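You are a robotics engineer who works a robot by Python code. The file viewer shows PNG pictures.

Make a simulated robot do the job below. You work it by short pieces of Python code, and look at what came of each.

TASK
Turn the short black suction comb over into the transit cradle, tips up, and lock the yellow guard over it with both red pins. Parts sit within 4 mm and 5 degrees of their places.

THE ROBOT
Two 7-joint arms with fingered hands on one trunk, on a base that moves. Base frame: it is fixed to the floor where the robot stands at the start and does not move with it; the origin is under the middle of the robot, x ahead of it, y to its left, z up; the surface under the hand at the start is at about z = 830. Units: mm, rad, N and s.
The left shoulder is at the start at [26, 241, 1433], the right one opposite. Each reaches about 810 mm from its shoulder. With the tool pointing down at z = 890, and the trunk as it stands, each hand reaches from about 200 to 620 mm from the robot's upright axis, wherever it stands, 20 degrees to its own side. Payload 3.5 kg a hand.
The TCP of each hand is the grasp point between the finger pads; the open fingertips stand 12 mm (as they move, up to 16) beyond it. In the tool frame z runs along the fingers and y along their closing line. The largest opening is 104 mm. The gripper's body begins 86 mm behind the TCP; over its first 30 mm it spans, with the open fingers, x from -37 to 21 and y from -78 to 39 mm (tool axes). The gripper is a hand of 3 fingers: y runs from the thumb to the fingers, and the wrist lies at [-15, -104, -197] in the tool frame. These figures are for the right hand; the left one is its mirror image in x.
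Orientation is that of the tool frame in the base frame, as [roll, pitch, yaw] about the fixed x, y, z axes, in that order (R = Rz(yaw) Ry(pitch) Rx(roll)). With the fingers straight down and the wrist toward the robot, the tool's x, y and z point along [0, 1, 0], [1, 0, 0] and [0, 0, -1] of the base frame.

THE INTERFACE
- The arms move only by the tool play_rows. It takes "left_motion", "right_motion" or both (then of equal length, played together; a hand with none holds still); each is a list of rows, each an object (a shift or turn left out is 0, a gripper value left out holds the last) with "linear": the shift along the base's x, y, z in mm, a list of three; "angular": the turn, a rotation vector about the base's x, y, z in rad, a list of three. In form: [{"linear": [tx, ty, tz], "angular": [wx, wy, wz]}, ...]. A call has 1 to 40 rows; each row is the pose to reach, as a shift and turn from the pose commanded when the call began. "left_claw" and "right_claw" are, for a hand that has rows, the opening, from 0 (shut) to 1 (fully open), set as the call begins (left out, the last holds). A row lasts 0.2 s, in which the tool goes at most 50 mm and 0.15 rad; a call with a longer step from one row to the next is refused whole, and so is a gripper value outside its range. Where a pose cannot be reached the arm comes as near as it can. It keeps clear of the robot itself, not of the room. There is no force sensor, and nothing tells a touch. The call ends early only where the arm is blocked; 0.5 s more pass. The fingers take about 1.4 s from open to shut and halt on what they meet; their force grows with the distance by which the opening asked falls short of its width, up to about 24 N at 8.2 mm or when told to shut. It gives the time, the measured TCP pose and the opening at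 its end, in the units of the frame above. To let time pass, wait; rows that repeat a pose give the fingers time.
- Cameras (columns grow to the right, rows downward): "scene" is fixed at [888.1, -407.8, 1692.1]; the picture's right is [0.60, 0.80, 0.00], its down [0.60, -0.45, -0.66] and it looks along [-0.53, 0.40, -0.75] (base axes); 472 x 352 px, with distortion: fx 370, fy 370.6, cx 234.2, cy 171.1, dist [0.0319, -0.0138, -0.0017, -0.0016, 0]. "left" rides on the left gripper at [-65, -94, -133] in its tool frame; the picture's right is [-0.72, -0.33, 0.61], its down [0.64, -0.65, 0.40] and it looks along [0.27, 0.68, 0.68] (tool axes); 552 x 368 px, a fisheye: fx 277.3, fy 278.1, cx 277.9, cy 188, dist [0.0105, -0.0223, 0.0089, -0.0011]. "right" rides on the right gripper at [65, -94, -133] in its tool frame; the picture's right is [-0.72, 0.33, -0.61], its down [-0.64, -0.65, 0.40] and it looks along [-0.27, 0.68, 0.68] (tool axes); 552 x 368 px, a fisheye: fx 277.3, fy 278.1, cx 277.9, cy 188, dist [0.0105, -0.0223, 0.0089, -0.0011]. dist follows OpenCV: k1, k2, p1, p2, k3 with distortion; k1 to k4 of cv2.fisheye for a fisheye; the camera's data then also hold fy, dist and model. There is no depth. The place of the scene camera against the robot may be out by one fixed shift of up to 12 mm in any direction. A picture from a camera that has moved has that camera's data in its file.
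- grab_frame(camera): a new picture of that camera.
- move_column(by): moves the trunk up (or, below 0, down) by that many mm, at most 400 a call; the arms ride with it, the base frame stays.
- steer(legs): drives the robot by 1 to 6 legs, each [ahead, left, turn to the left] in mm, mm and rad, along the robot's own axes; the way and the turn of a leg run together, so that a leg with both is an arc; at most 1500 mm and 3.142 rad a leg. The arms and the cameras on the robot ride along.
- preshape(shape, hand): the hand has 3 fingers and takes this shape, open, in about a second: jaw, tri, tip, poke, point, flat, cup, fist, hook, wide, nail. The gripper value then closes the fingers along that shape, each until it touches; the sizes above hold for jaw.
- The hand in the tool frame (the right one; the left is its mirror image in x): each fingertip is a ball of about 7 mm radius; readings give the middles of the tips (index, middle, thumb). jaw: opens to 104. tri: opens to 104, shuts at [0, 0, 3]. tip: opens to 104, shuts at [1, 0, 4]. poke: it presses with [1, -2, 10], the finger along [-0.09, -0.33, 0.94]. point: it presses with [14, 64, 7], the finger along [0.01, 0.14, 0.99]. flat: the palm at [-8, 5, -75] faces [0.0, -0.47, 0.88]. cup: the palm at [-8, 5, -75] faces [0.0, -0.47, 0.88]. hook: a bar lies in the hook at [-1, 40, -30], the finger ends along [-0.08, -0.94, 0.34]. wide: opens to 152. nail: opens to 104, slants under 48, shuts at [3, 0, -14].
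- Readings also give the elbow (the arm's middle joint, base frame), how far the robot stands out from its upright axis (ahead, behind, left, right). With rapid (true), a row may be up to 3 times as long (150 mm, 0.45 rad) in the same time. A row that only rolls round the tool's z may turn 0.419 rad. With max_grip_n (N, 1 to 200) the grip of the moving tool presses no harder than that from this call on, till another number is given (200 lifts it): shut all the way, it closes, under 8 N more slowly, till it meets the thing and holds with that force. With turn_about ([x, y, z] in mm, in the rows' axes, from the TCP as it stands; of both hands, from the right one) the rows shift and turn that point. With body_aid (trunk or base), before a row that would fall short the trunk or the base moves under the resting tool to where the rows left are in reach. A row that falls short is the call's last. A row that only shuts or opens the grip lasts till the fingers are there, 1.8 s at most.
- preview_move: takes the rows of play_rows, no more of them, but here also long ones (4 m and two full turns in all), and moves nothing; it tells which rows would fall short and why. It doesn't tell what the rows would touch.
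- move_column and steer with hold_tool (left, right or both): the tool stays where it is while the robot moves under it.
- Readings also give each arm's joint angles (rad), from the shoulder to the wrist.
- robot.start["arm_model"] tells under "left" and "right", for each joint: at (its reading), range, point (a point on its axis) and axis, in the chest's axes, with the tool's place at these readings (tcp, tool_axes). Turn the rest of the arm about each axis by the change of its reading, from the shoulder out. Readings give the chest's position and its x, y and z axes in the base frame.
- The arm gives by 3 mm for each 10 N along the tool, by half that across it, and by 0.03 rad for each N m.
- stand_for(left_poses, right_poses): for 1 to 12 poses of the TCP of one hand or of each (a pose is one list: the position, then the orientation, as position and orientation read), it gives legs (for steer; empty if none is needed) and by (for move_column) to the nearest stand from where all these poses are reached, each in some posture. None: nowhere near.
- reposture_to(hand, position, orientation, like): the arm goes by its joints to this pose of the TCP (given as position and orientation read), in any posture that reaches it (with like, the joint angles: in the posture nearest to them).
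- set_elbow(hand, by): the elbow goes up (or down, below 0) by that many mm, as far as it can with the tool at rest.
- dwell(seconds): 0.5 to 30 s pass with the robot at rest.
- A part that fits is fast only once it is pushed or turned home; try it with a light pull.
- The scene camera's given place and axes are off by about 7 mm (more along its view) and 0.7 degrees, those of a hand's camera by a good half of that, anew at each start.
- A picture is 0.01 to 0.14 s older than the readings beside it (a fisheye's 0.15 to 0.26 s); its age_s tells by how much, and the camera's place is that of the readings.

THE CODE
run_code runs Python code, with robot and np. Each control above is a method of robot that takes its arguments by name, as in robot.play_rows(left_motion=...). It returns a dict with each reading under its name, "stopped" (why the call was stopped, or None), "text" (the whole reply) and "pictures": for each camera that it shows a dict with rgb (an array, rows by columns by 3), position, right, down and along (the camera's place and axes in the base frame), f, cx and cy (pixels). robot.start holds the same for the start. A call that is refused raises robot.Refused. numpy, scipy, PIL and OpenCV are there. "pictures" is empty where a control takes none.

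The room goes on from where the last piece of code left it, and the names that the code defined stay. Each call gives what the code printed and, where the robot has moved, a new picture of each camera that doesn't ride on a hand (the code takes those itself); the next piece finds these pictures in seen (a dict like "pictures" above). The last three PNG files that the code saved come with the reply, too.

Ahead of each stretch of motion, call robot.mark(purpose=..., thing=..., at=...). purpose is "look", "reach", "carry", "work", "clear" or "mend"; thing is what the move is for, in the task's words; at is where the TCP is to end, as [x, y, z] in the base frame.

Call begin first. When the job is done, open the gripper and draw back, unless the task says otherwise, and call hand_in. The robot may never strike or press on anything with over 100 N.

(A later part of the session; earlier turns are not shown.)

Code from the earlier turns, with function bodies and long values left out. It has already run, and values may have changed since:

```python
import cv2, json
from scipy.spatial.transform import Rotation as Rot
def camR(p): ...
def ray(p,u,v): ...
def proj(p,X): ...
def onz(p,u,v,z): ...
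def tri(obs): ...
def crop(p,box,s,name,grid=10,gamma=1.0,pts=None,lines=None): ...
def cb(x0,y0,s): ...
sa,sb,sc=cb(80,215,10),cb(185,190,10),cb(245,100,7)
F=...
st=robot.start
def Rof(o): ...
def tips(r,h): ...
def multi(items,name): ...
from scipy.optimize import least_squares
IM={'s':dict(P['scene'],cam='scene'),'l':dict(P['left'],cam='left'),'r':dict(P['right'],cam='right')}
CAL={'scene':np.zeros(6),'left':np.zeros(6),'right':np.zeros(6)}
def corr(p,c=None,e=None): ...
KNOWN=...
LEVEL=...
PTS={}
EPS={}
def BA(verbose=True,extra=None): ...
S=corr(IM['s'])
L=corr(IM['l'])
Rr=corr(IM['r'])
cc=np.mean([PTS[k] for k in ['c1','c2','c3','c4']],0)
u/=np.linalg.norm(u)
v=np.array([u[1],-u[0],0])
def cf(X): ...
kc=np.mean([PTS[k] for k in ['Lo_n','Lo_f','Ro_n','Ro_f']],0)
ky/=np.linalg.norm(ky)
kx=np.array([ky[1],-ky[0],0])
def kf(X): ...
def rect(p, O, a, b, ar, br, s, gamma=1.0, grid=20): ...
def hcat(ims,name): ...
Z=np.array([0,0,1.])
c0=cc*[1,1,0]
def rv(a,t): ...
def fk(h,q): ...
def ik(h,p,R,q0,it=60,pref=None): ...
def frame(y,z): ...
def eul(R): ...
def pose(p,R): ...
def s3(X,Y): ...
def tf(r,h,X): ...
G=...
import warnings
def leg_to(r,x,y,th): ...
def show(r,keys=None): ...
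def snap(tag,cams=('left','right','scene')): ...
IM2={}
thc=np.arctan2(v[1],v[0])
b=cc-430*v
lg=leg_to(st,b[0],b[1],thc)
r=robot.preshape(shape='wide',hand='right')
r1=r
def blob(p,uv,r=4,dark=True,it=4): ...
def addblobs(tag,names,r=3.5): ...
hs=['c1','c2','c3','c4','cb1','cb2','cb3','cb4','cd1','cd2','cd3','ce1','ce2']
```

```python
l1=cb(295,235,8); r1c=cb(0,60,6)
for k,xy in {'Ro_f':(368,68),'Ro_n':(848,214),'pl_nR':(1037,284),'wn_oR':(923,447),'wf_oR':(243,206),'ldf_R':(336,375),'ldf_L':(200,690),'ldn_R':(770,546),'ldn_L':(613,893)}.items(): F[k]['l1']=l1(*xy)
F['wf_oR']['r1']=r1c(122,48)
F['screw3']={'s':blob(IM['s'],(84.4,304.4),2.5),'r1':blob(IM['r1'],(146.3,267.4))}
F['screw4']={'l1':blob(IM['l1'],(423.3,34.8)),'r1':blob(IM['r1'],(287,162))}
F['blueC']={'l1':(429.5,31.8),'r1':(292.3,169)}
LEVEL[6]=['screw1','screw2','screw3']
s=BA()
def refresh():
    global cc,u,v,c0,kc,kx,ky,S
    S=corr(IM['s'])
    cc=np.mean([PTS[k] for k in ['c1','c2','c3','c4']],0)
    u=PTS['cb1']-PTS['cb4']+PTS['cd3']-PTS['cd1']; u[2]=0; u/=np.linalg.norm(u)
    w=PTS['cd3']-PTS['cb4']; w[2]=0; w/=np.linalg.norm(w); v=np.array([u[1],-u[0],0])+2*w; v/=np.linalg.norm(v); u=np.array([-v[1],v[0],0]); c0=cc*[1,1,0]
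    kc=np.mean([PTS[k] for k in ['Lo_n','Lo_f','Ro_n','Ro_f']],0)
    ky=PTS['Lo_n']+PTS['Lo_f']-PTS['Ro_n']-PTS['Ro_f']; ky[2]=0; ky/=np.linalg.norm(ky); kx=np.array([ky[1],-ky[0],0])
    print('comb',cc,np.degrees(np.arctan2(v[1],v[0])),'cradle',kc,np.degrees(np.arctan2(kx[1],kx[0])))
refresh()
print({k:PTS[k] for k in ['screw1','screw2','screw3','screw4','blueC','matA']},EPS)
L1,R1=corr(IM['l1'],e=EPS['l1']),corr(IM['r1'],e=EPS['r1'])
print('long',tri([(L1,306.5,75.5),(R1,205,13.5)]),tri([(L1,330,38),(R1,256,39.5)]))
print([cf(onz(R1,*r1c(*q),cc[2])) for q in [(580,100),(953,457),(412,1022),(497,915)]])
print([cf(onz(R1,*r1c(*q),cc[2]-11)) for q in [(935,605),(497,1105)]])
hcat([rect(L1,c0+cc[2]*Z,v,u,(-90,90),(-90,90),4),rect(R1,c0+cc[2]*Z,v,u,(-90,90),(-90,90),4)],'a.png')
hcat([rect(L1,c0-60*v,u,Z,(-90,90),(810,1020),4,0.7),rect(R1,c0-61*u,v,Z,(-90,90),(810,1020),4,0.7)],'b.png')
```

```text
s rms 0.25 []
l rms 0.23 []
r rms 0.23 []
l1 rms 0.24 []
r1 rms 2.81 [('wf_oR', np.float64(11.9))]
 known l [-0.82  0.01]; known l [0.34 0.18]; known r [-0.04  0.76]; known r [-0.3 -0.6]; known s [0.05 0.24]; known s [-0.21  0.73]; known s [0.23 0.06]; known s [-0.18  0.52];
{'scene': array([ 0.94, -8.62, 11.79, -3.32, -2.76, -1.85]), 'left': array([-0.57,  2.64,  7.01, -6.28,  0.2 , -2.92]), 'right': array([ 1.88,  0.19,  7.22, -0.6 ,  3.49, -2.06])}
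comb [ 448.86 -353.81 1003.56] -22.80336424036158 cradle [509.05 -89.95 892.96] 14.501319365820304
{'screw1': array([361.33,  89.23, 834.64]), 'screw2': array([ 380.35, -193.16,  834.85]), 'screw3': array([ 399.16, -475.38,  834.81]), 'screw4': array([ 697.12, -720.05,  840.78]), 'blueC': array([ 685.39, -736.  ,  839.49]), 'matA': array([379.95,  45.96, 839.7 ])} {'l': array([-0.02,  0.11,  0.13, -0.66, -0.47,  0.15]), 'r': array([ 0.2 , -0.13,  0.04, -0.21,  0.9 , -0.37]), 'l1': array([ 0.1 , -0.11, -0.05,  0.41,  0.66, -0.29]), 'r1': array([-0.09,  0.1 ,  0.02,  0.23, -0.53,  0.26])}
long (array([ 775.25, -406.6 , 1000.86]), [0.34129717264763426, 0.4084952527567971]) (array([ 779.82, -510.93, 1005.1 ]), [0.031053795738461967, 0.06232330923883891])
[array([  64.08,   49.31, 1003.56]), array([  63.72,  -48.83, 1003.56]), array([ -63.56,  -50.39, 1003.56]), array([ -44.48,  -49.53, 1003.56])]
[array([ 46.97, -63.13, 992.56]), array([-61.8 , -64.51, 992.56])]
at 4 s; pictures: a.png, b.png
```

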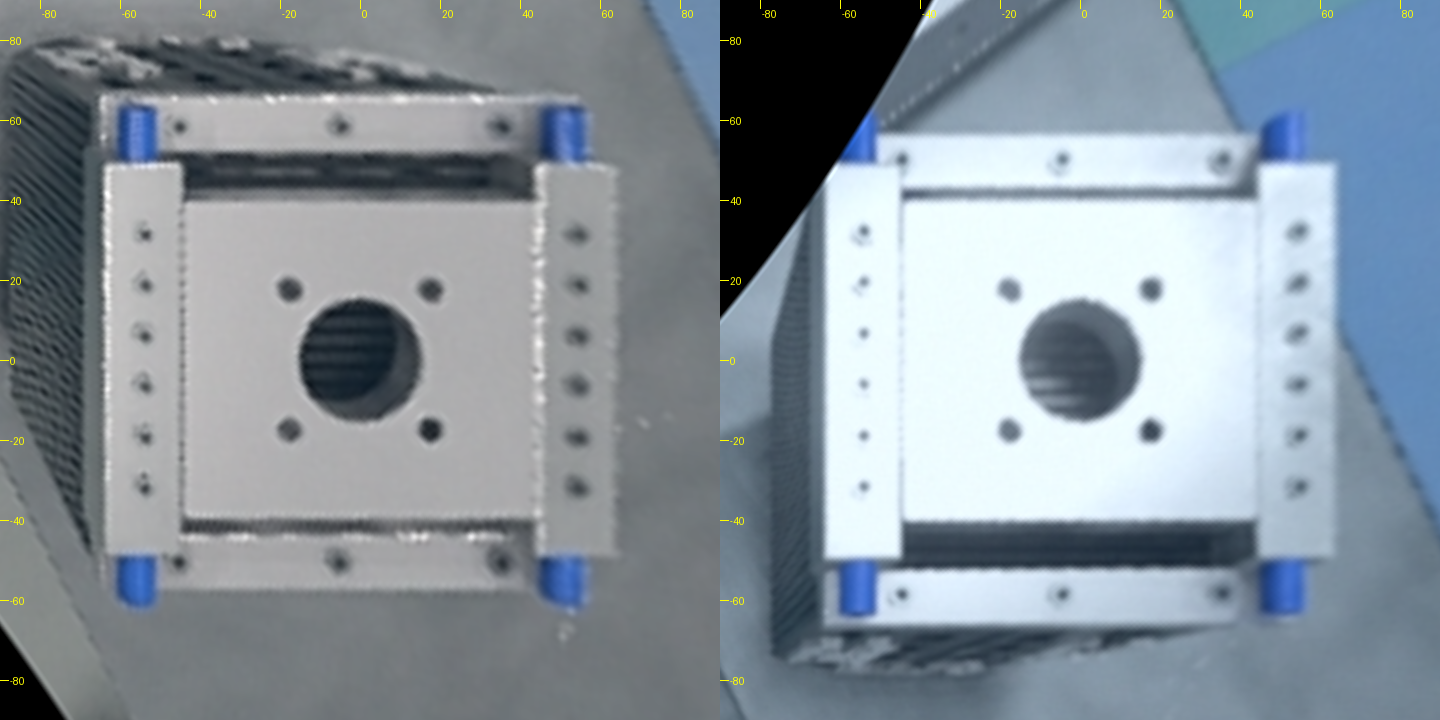

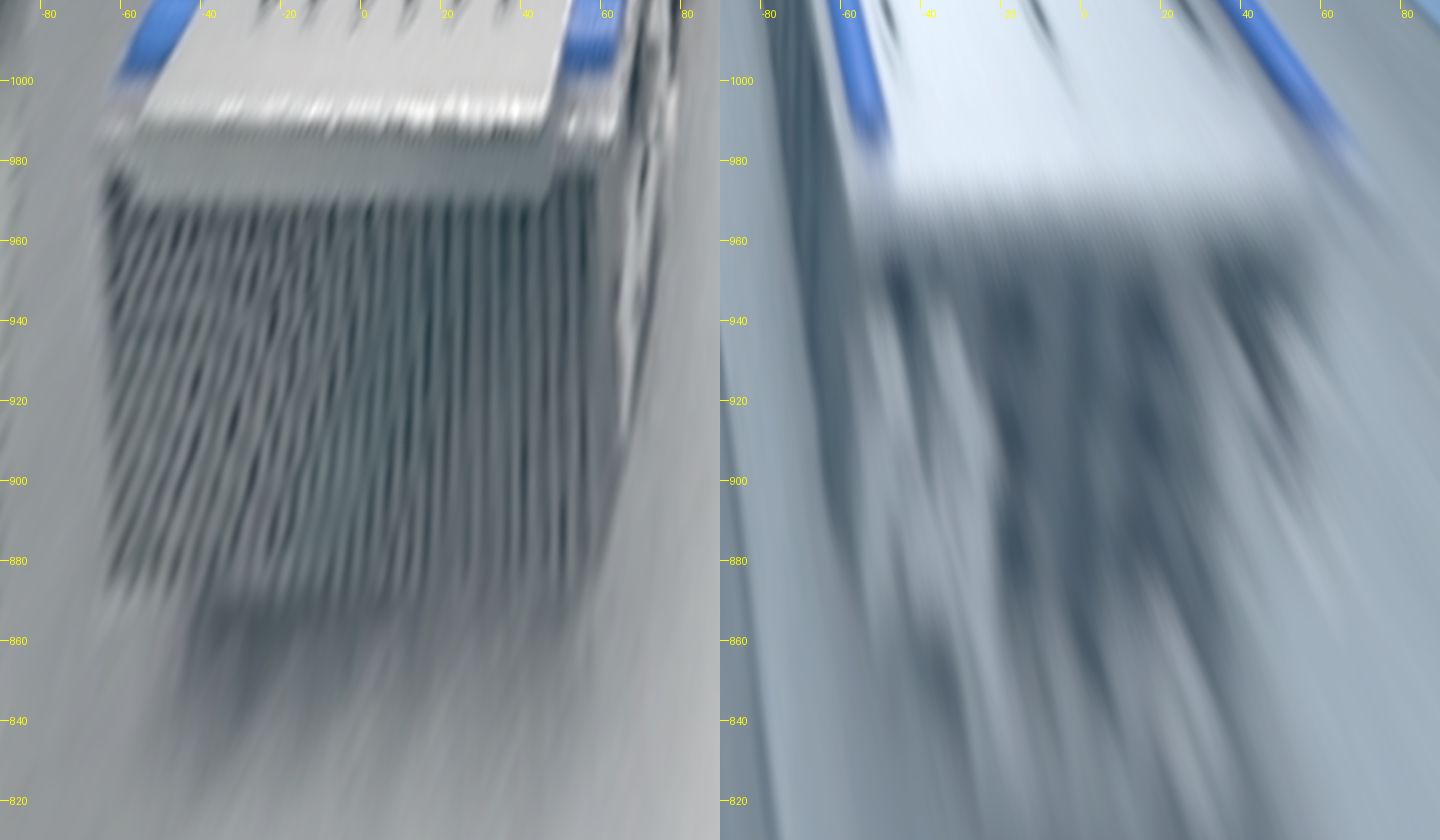

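```python
F['Ro_f']['r1']=F['wf_oR'].pop('r1'); s=BA(False); refresh()
CMD={}
def sync(r,hands=('left','right')):
    for h in hands: CMD[h]=(np.array(r[h+'_position'],float),Rof(r[h+'_orientation']))
def torows(h,poses):
    p0,R0=CMD[h]
    return [{'linear':[float(x) for x in p-p0],'angular':[float(x) for x in Rot.from_matrix(R@R0.T).as_rotvec()]} for p,R in poses]
def interp(a,b,t):
    w=Rot.from_matrix(b[1]@a[1].T).as_rotvec()
    return (a[0]+(b[0]-a[0])*t,Rot.from_rotvec(w*t).as_matrix()@a[1])
def ease(n,k=0.5):
    t=np.arange(1,n+1)/n
    return (1-k)*t+k*(1-np.cos(np.pi*t))/2
def nrows(a,b,vl=36,va=0.11):
    return int(max(1,np.ceil(max(np.linalg.norm(b[0]-a[0])/vl,np.linalg.norm(Rot.from_matrix(b[1]@a[1].T).as_rotvec())/va))))
def line(a,b,n=None,k=0.5,**kw):
    n=n or nrows(a,b,**kw); return [interp(a,b,t) for t in ease(n,k)]
def play(left=None,right=None,preview=False,**kw):
    global r
    a={}
    if left is not None: a['left_motion']=torows('left',left)
    if right is not None: a['right_motion']=torows('right',right)
    if preview:
        o=robot.preview_move(**a); print(o['text']); return o
    r=robot.play_rows(**a,**kw)
    if r['stopped'] is None:
        if left is not None: CMD['left']=left[-1]
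        if right is not None: CMD['right']=right[-1]
    else: print('STOPPED',r['text'])
    return r
def err(r,h):
    p,R=CMD[h]; return np.array(r[h+'_position'])-p, 1000*Rot.from_matrix(Rof(r[h+'_orientation'])@R.T).as_rotvec()
sync(r1)
DG=78; UG=47
def hands(g,vv,a,phiL,back=0,phiR=0):
    # g: grasp centre; vv: comb's v axis at a=0; a: flip angle; phi: tilt toward the tips, in the comb's frame
    uu=np.array([-vv[1],vv[0],0]); Rf=rv(uu,a)
    zl=-uu*np.cos(phiL)-Z*np.sin(phiL); zr=uu*np.cos(phiR)-Z*np.sin(phiR)
    return ((g+Rf@(UG*uu-back*zl),Rf@frame(vv,zl)),(g+Rf@(-UG*uu-back*zr),Rf@frame(vv,zr)))
g0=c0+(cc[2]-DG)*Z; PH=np.radians(15)
DZ=260
pl,pr=hands(g0+DZ*Z,v,0,PH,45)
n=max(nrows(CMD['left'],pl),nrows(CMD['right'],pr)); print(n,pl,pr)
play(line(CMD['left'],pl,n),line(CMD['right'],pr,n),preview=True)
seq=[hands(g0+DZ*Z,v,0,PH,0)]
for a in np.linspace(0,np.pi,19): seq.append(hands(g0+(DZ+85)*Z,v,a,PH*np.clip(1.5-a/(np.pi/2),0,1)))
seq+= [hands(g0+(DZ+40)*Z,v,np.pi,0),hands(g0+(DZ+10)*Z,v,np.pi,0),hands(g0+(DZ+10)*Z,v,np.pi,0,45)]
play(line(CMD['left'],pl,8)+[x[0] for x in seq],line(CMD['right'],pr,8)+[x[1] for x in seq],preview=True)
```

```text
comb [ 448.91 -354.18 1003.33] -22.844444923173896 cradle [509.15 -90.01 892.97] 14.502255235336953
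15 (array([ 484.03, -270.81, 1196.97]), array([[ 0.1 ,  0.92, -0.38],
       [ 0.24, -0.39, -0.89],
       [-0.97, -0.  , -0.26]])) (array([ 413.19, -438.97, 1185.33]), array([[ 0.  ,  0.92,  0.39],
       [ 0.  , -0.39,  0.92],
       [ 1.  ,  0.  ,  0.  ]]))
every row is in reach
left fingertips at the last pose, as now bent (base frame): [[565.0, -291.0, 1207.0], [566.0, -289.0, 1190.0], [413.0, -225.0, 1201.0]]
right fingertips at the last pose, as now bent (base frame): [[484.0, -483.0, 1192.0], [485.0, -481.0, 1175.0], [333.0, -420.0, 1185.0]]
every row is in reach
left fingertips at the last pose, as now bent (base frame): [[415.0, -224.0, 1189.0], [413.0, -225.0, 1206.0], [567.0, -288.0, 1195.0]]
right fingertips at the last pose, as now bent (base frame): [[333.0, -420.0, 1190.0], [334.0, -418.0, 1207.0], [484.0, -483.0, 1197.0]]
at 4 s; pictures: scene
```

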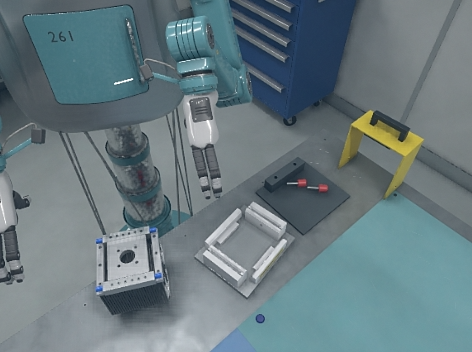

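```python
robot.mark(purpose='reach',thing='short black suction comb',at=[float(x) for x in g0])
play(line(CMD['left'],pl,n),line(CMD['right'],pr,n)); show(r); print(err(r,'left'),err(r,'right'))
r2=r; snap('2')
crop(IM2['l2'],(0,0,552,368),2.5,'a.png',grid=20);crop(IM2['r2'],(0,0,552,368),2.5,'b.png',grid=20);crop(IM2['s2'],(0,0,472,352),3,'c.png',grid=20)
```

```text
stopped: None
  clock 7.8
  left_position [485.5, -270.7, 1195.9]
  left_orientation [3.131, 1.308, 1.163]
  left_grip_width 151.8
  left_joint angles [0.051, 0.213, -0.017, 1.99, 1.216, -1.016, 0.534]
  left_elbow [231.6, 70.3, 1143.0]
  right_position [415.5, -439.2, 1185.2]
  right_orientation [0.255, -1.566, -2.224]
  right_grip_width 151.7
  right_joint angles [-0.003, 0.37, -0.145, 1.82, 1.749, -0.707, 0.251]
  right_elbow [-31.2, -524.7, 1147.2]
  robot x, y, heading [55.8, -185.7, -0.391]
  chest position [60.2, -188.9, 1434.5]
(array([ 1.47,  0.11, -1.07]), array([-0.16, -2.92,  1.14])) (array([ 2.31, -0.23, -0.13]), array([ 3.81, -2.92,  0.51]))
at 8 s; pictures: scene, a.png, b.png, c.png
```

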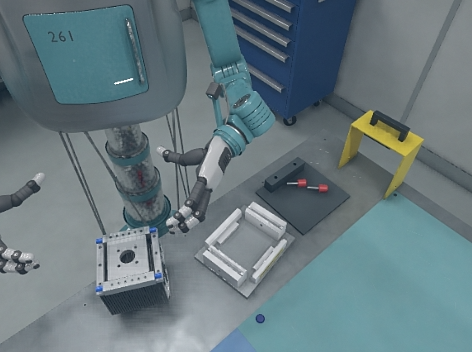

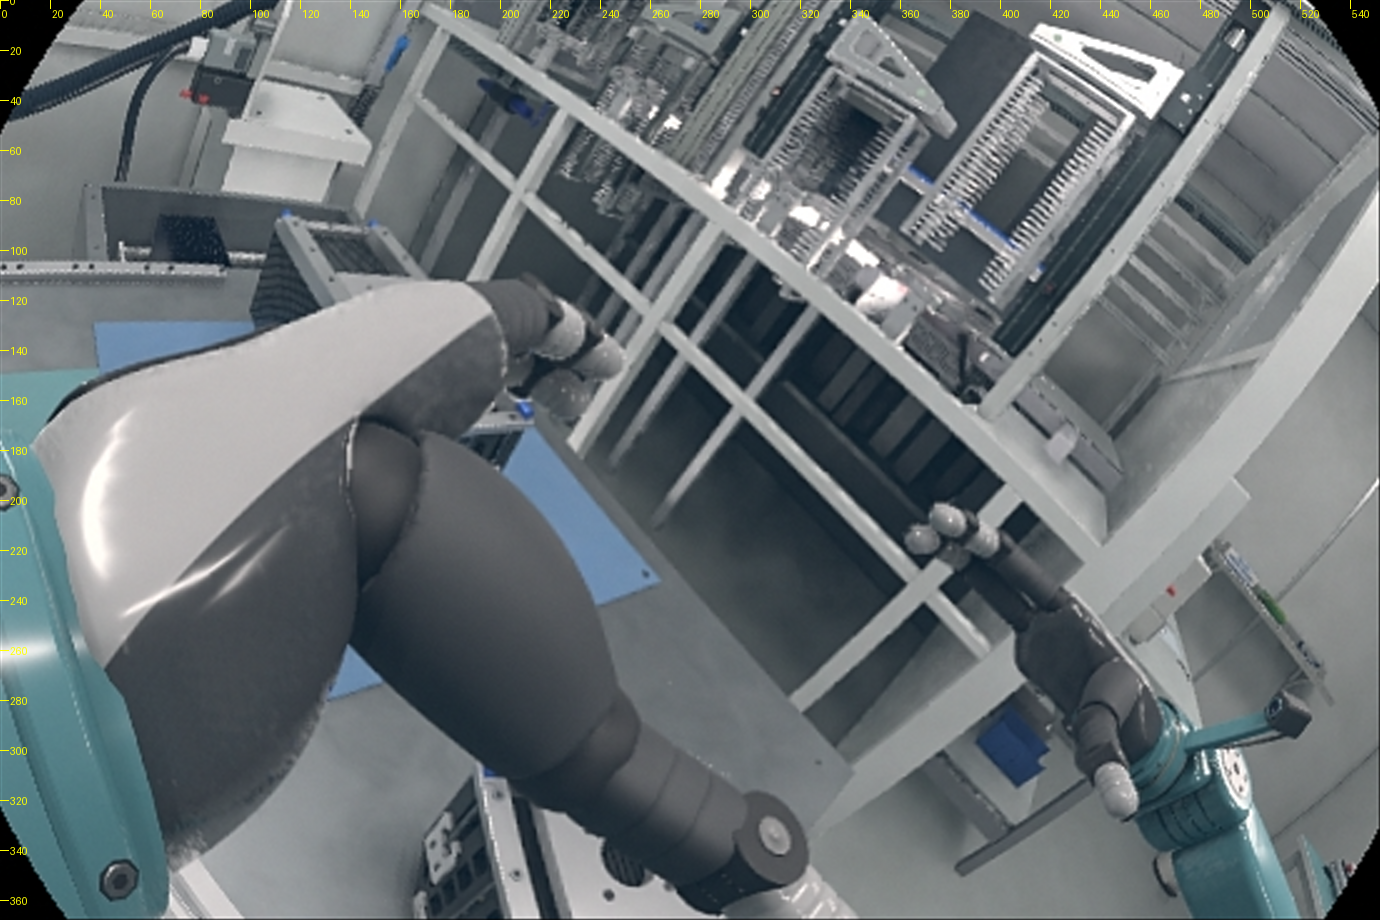

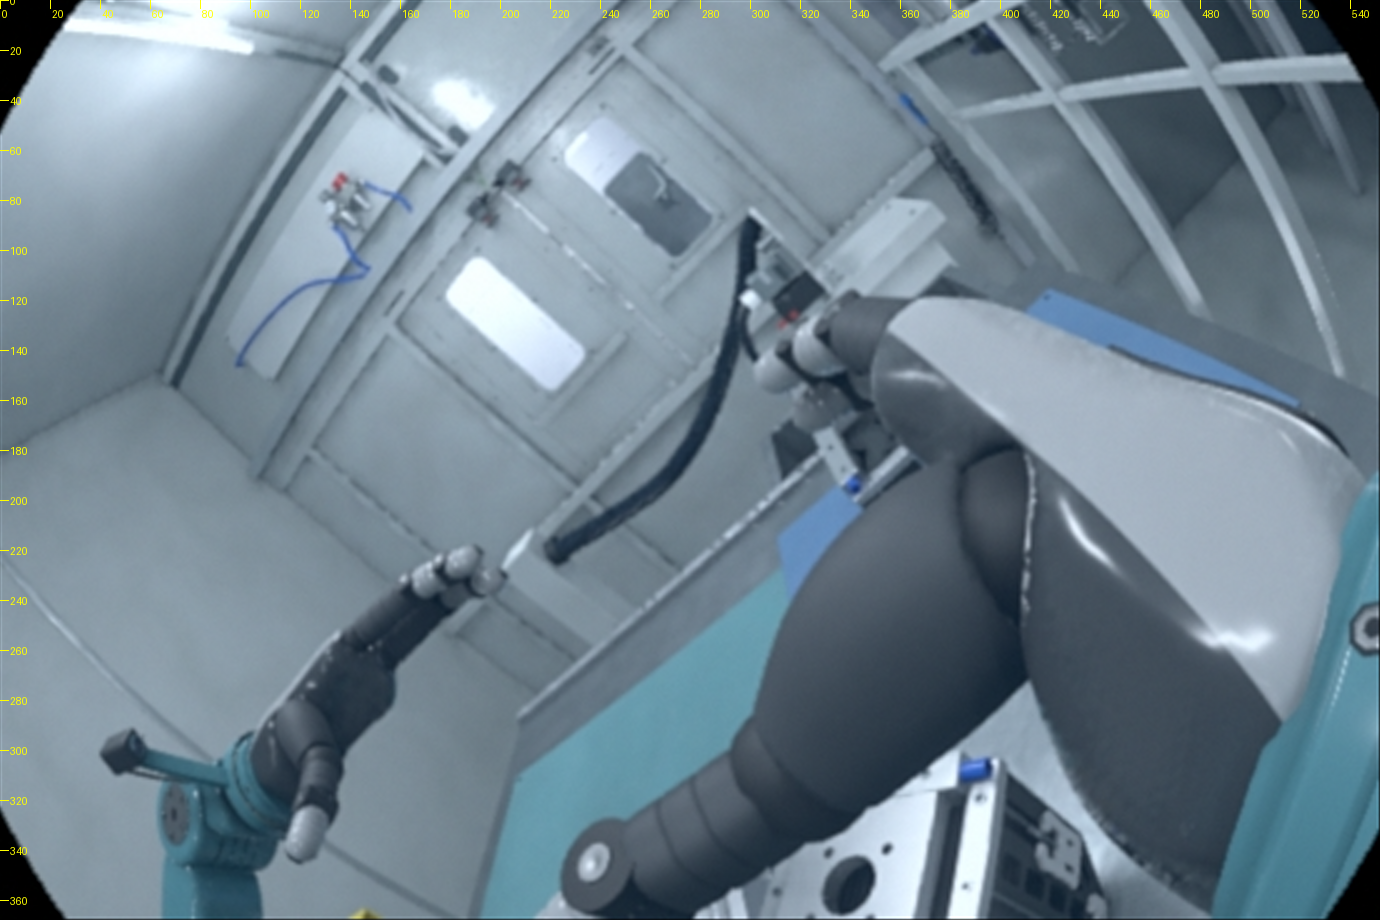

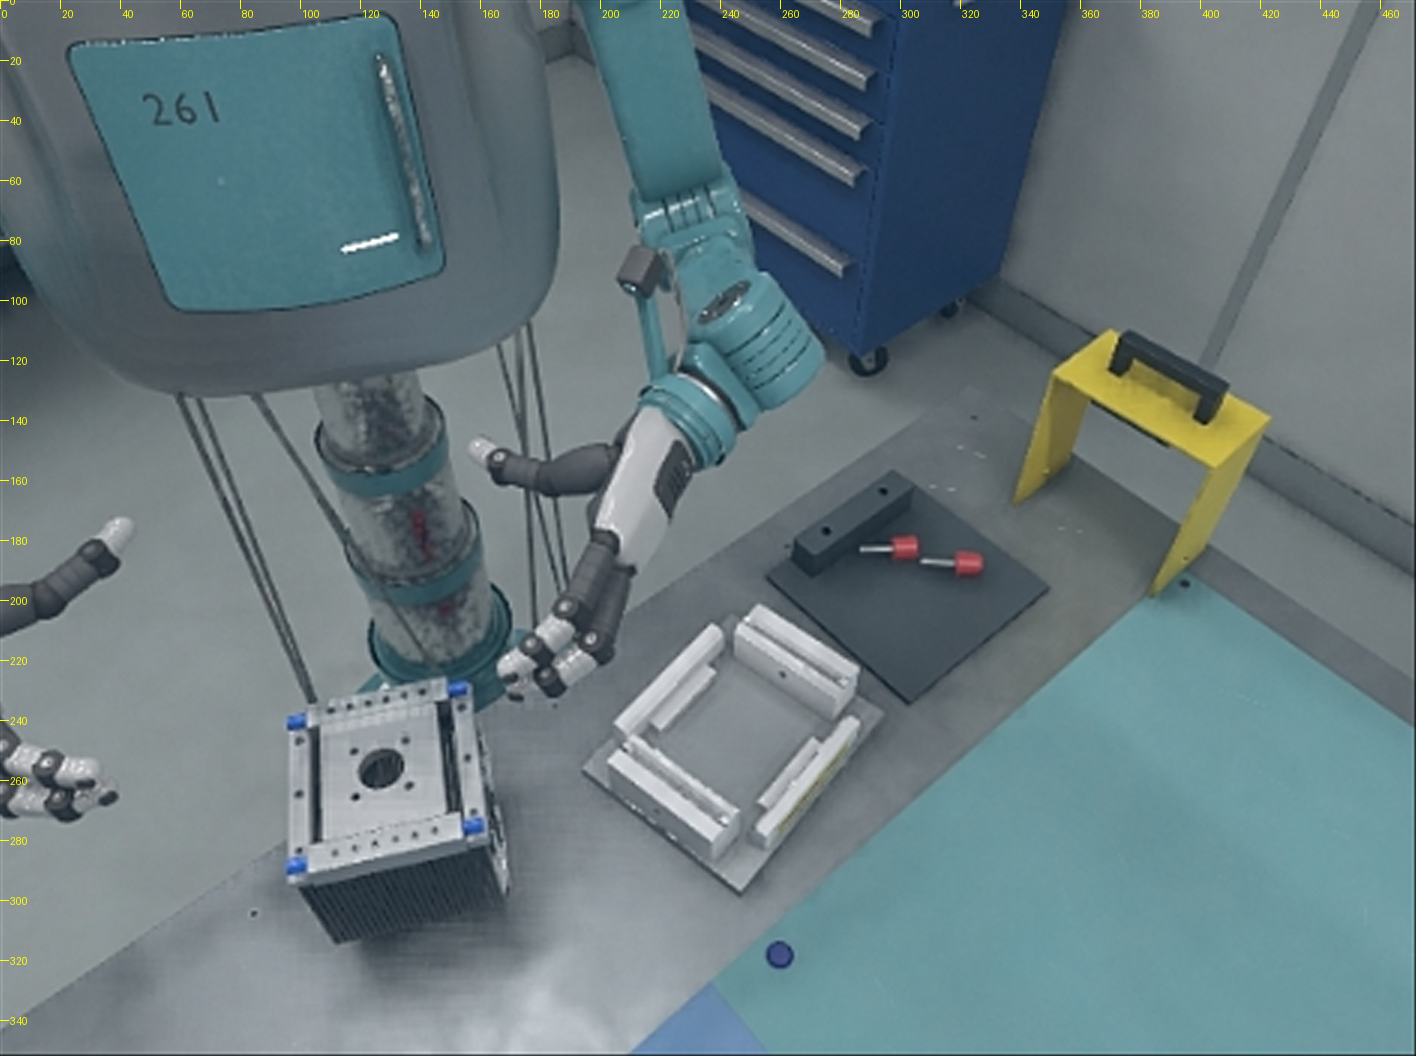

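```python
tl2,tr2=tips(r2,'left'),tips(r2,'right')
S2,L2,R2=corr(IM2['s2']),corr(IM2['l2']),corr(IM2['r2'])
multi([(S2,(145,130,225,245),9,dict(pts=tl2)),(S2,(0,160,60,285),8,dict(pts=tr2))],'a.png')
multi([(L2,(350,190,470,340),6,dict(pts=tr2)),(R2,(100,205,215,355),6,dict(pts=tl2))],'b.png')
multi([(L2,(150,290,290,368),6,dict(pts=[PTS[k] for k in F])),(R2,(300,290,450,368),6,dict(pts=[PTS[k] for k in F]))],'c.png')
print(proj(S2,tl2),proj(S2,tr2),proj(L2,tr2),proj(R2,tl2))
```

```text
[[170.37 223.98]
 [172.72 230.28]
 [160.12 152.32]] [[ 28.09 259.97]
 [ 33.64 265.23]
 [ 39.93 178.17]] [[377.26 205.02]
 [368.18 214.31]
 [448.82 318.96]] [[188.07 223.73]
 [198.16 231.75]
 [123.62 335.44]]
at 8 s; pictures: a.png, b.png, c.png
```

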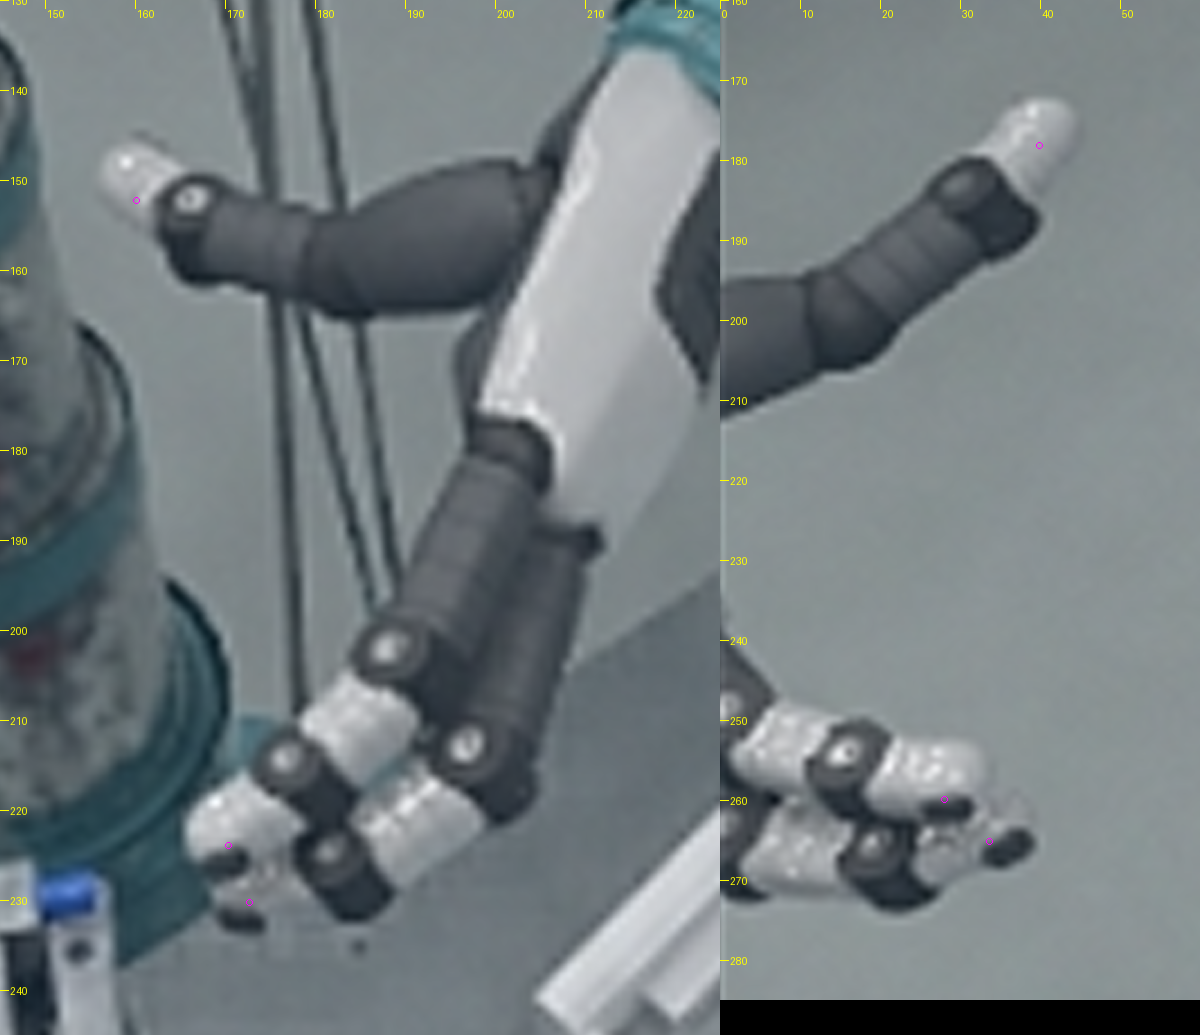

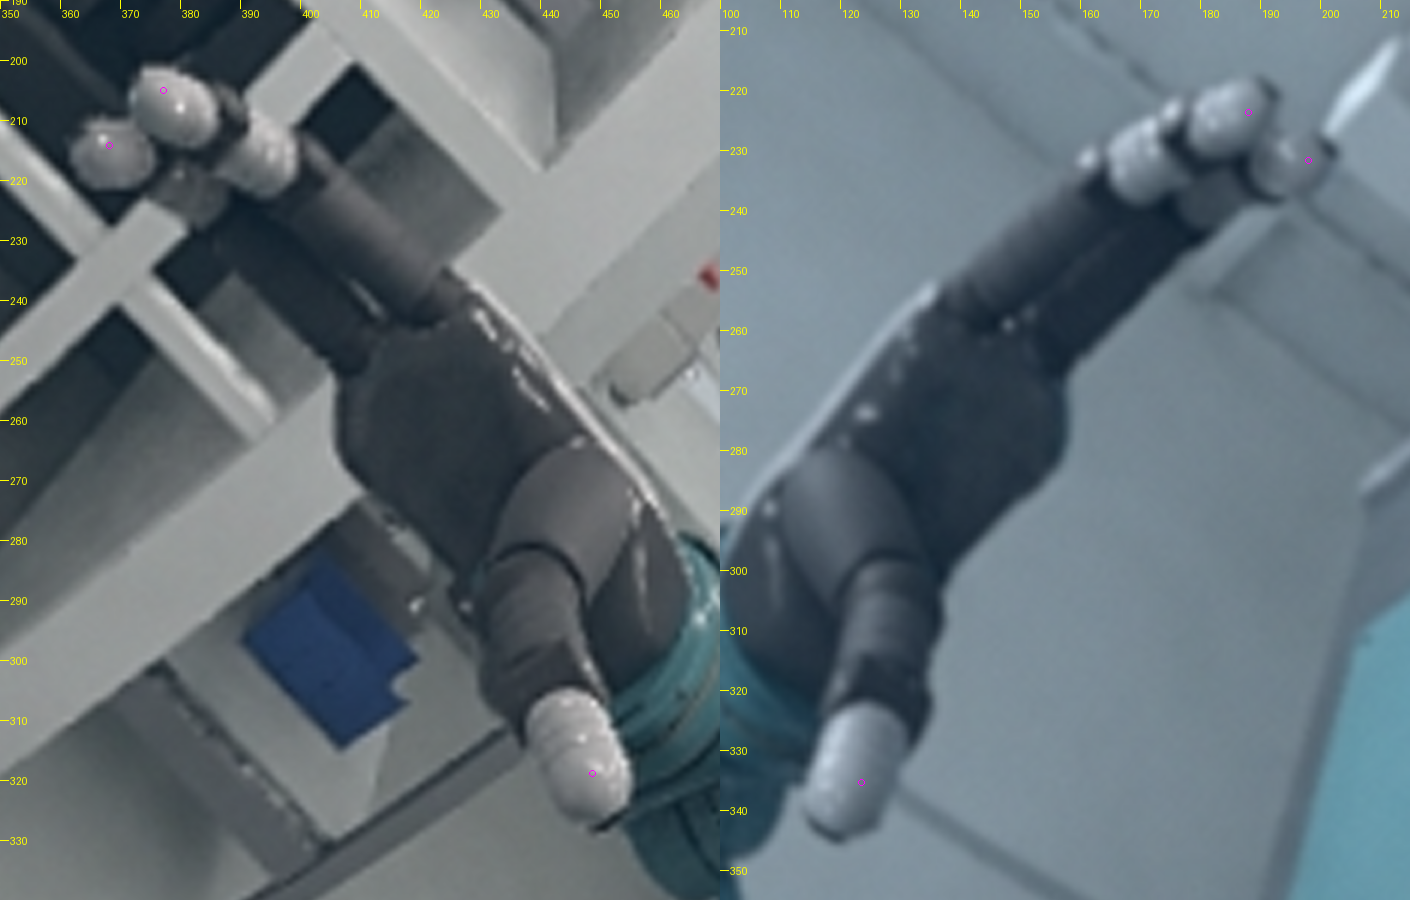

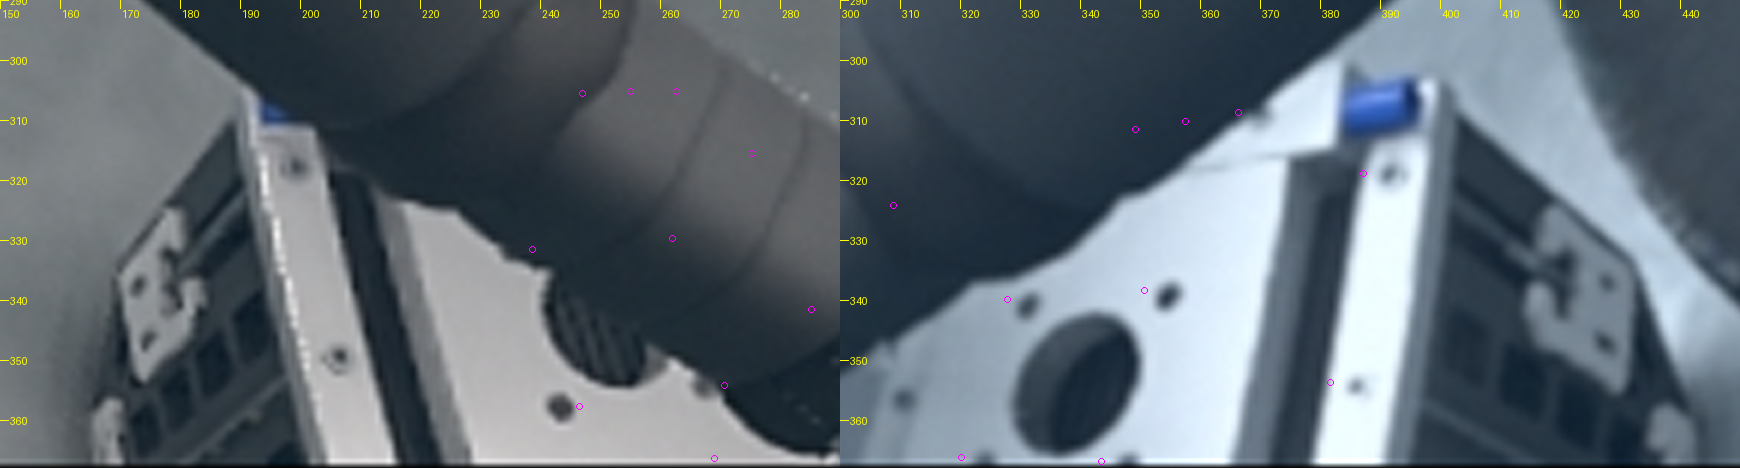

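```python
IM['l2']=IM2['l2'];IM['r2']=IM2['r2']
F['c1']['l2']=blob(IM['l2'],(243.5,357.9),4)
F['c3']['r2']=blob(IM['r2'],(331.3,340.8),4);F['c2']['r2']=blob(IM['r2'],(354.7,339.3),4)
F['ce1']['r2']=blob(IM['r2'],(391.4,319),3);F['ce2']['r2']=blob(IM['r2'],(386,354.3),3)
F['cf1']={'l2':blob(IM['l2'],(199.3,317.6),3),'r1':blob(IM['r1'],(76,88.5),3),'l1':blob(IM['l1'],(410.2,154),3),'s':blob(IM['s'],(153.7,235.6),2)}
F['cf1']['s']=blob(IM['s'],(157.8,270.3),2)
F['cf2']={'l2':blob(IM['l2'],(206.5,349.3),3),'r1':blob(IM['r1'],(45,109),3),'l1':blob(IM['l1'],(430.7,175.2),3),'s':blob(IM['s'],(155.7,252.4),2)}
F['screw4']['l2']=blob(IM['l2'],(258.4,229.4),3)
F['blueC']['l2']=(264.6,232.6)
KNOWN+=[('s',tl2[0],(169.6,222.2),1.),('s',tl2[2],(160,149.7),1.),('s',tr2[0],(28.8,256.7),1.),('s',tr2[2],(40.3,176.3),1.),
        ('l2',tr2[0],(377.3,206.2),1.2),('l2',tr2[1],(367.3,215.6),1.2),('l2',tr2[2],(448.3,320.3),1.2),
        ('r2',tl2[0],(186.7,223.3),1.2),('r2',tl2[1],(196,232),1.2),('r2',tl2[2],(120.7,338),1.2)]
s=BA(); refresh(); print({k:PTS[k] for k in ['screw1','screw2','screw3','matA']},EPS)
S=corr(IM['s'])
def onplane(p,uv,O,nn):
    d=ray(p,*uv); return p['position']+d*((O-p['position'])@nn)/(d@nn)
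RL=Rof(r2['left_orientation']); pL=np.array(r2['left_position'])
sz=cb(145,130,9)
for nme,xy,x in [('idx pip',(388,650),-17),('idx dip',(287,760),-14.5),('mid pip',(467,745),6),('mid dip',(328,853),4),('mcp',(510,440),-15),('th ip',(190,197),-9),('th mcp',(330,260),-2)]:
    print(nme,tf(r2,'left',onplane(S,sz(*xy),pL+x*RL[:,0],RL[:,0])))
print(r2['left_fingertips'])
```

```text
s rms 0.23 []
l rms 0.23 []
r rms 0.23 []
l1 rms 0.21 []
r1 rms 0.14 []
l2 rms 0.17 []
r2 rms 0.24 []
 known l [-1.83  0.32]; known l [-0.83  0.64]; known r [0.16 0.6 ]; known r [ 0.13 -0.51]; known s [-0.25 -0.67]; known s [-0.51 -0.16]; known s [ 0.15 -0.8 ]; known s [-0.4  -1.18]; known s [ 0.43 -0.53]; known s [0.04 0.86]; known s [-0.46  0.35]; known s [-0.04 -0.31]; known l2 [ 0.12 -0.74]; known l2 [ 0.95 -0.79]; known l2 [1.07 0.11]; known r2 [0.59 0.89]; known r2 [1.48 0.29]; known r2 [ 1.4  -1.08];
{'scene': array([ 2.18, -5.98,  8.71, -3.92, -3.58, -4.37]), 'left': array([-0.02,  2.28,  9.47, -6.3 ,  0.59, -4.03]), 'right': array([ 1.56,  0.33, 10.67, -0.02,  5.02, -2.37])}
comb [ 451.32 -355.71  999.95] -22.778586360241484 cradle [511.44 -90.49 889.68] 14.555137208439033
{'screw1': array([363.19,  89.17, 830.89]), 'screw2': array([ 382.4 , -194.16,  830.92]), 'screw3': array([ 401.56, -478.09,  830.77]), 'matA': array([381.84,  45.69, 836.48])} {'l': array([ 0.03,  0.21,  0.2 , -1.16, -0.62,  0.6 ]), 'r': array([ 0.01,  0.02, -0.43, -0.26, -0.45, -0.13]), 'l1': array([ 0.07, -0.22, -0.  ,  0.48, -0.04, -0.19]), 'r1': array([-0.13,  0.07,  0.15, -0.41,  0.22,  0.02]), 'l2': array([ 0.2 , -0.02,  0.01,  0.31,  1.1 , -0.28]), 'r2': array([-0.15, -0.15,  0.19,  0.75, -0.48,  0.19])}
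idx pip [-17.    66.29 -52.15]
idx dip [-14.5   79.15 -30.63]
mid pip [  6.    74.27 -57.1 ]
mid dip [  4.    87.2  -29.68]
mcp [-15.    29.49 -81.05]
th ip [ -9.   -64.22 -29.04]
th mcp [ -2.   -41.2  -52.56]
[[-6.2, 81.5, -15.6], [10.9, 82.2, -12.4], [0.3, -82.9, -15.5]]
at 8 s; pictures: none, as the robot has not moved
```

```python
import inspect
_BA=BA
src_prior=[5,5,9,5,5,5]
def BA(verbose=True,extra=None):
    names=[k for k in F]; cams=['scene','left','right']; ims=[k for k in IM if IM[k]['cam']!='scene']
    X0=[PTS[k] if k in PTS else tri([(corr(IM[c]),*uv) for c,uv in F[k].items()])[0] for k in names]
    x0=np.r_[np.concatenate([CAL[c] for c in cams]),np.concatenate([EPS.get(c,np.zeros(6)) for c in ims]),np.ravel(X0)]
    n0=18+6*len(ims); idx={k:i for i,k in enumerate(names)}
    byim={c:[(idx[k],F[k][c]) for k in names if c in F[k]] for c in IM}
    def res(x,show=False):
        cal={c:x[6*i:6*i+6] for i,c in enumerate(cams)}; eps={c:x[18+6*i:24+6*i] for i,c in enumerate(ims)}
        X=x[n0:].reshape(-1,3); out=[]
        Q={c:corr(IM[c],cal[IM[c]['cam']],eps.get(c)) for c in IM}
        for c,ob in byim.items():
            if not ob: continue
            e=proj(Q[c],X[[i for i,_ in ob]])-np.array([u for _,u in ob]); out.append(e.ravel()/0.35)
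            if show:
                n=np.linalg.norm(e,axis=1); print(c,'rms',np.sqrt(np.mean(n**2)).round(2),[(names[ob[j][0]],round(float(n[j]),1)) for j in np.where(n>0.9)[0]],end=' | ')
        Q0={c:corr(IM[c],cal[IM[c]['cam']]) for c in set(k[0] for k in KNOWN)}
        for c,Xk,uv,sg in KNOWN:
            e=proj(Q0[c],Xk)[0]-uv; out.append(e/sg)
        for g in LEVEL:
            z=X[[idx[k] for k in g],2]; out.append((z-z.mean())/0.5)
        out.append(cal['scene']/[8,8,10,8,8,8]); out.append(cal['left']/[3,3,9,5,5,5]); out.append(cal['right']/[3,3,9,5,5,5])
        for c in ims: out.append(eps[c]/[0.5,0.5,0.5,1.2,1.2,1.2])
        if extra: out.append(extra({k:X[i] for k,i in idx.items()}))
        return np.concatenate(out)
    s=least_squares(res,x0,loss='soft_l1',f_scale=2.0,max_nfev=15)
    x=s.x
    for i,c in enumerate(cams): CAL[c]=x[6*i:6*i+6]
    for i,c in enumerate(ims): EPS[c]=x[18+6*i:24+6*i]
    for k,i in idx.items(): PTS[k]=x[n0+3*i:n0+3*i+3]
    if verbose:
        res(x,True); print(); print(CAL)
    return s
s=BA(); refresh(); print(PTS['screw2'])
r=robot.move_column(by=-258); print(r['text']); r3=r
snap('3')
crop(IM2['l3'],(0,0,552,368),2.5,'a.png',grid=20);crop(IM2['r3'],(0,0,552,368),2.5,'b.png',grid=20);crop(IM2['s3'],(0,100,330,352),4,'c.png',grid=20)
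```

```text
s rms 0.23 [] | l rms 0.23 [] | r rms 0.23 [] | l1 rms 0.2 [] | r1 rms 0.13 [] | l2 rms 0.16 [] | r2 rms 0.24 [] | 
{'scene': array([ 2.12, -6.26,  8.62, -4.49, -3.53, -4.32]), 'left': array([-0.18,  2.19,  9.75, -6.54,  1.15, -4.07]), 'right': array([ 1.58,  0.18, 11.01, -0.47,  5.1 , -2.73])}
comb [ 451.45 -355.87  999.94] -22.777893853380935 cradle [511.57 -90.59 889.39] 14.558884549559666
[ 382.46 -194.34  830.62]
clock: 11.6
left_position: [485.6, -271.9, 939.9]
left_orientation: [3.125, 1.308, 1.156]
left_grip_width: 151.8
left_shape: wide
left_fingertips: [[-6.2, 81.5, -15.6], [10.9, 82.2, -12.4], [0.3, -82.9, -15.5]]
left_joint angles: [0.049, 0.489, -0.164, 2.173, 1.246, -0.744, 0.695]
left_elbow: [267.7, 136.9, 902.8]
right_position: [414.1, -437.1, 928.0]
right_orientation: [-0.164, -1.569, -1.805]
right_grip_width: 151.7
right_shape: wide
right_fingertips: [[6.4, 82.7, -14.0], [-10.9, 82.5, -13.1], [-0.1, -84.7, -15.4]]
right_joint angles: [-0.042, 0.38, -0.096, 2.0, 1.719, -0.693, 0.271]
right_elbow: [-36.0, -531.0, 892.4]
trunk travel left (down, up): [-270.0, 484.0]
robot x, y, heading: [55.8, -185.6, -0.391]
stands out: [526.0, 240.0, 447.0, 414.0]
chest position: [106.1, -207.1, 1176.4]
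chest axes: [[0.9142, -0.3753, -0.1531], [0.3798, 0.9251, 0.0], [0.1416, -0.0581, 0.9882]]
at 12 s; pictures: scene, a.png, b.png, c.png
```

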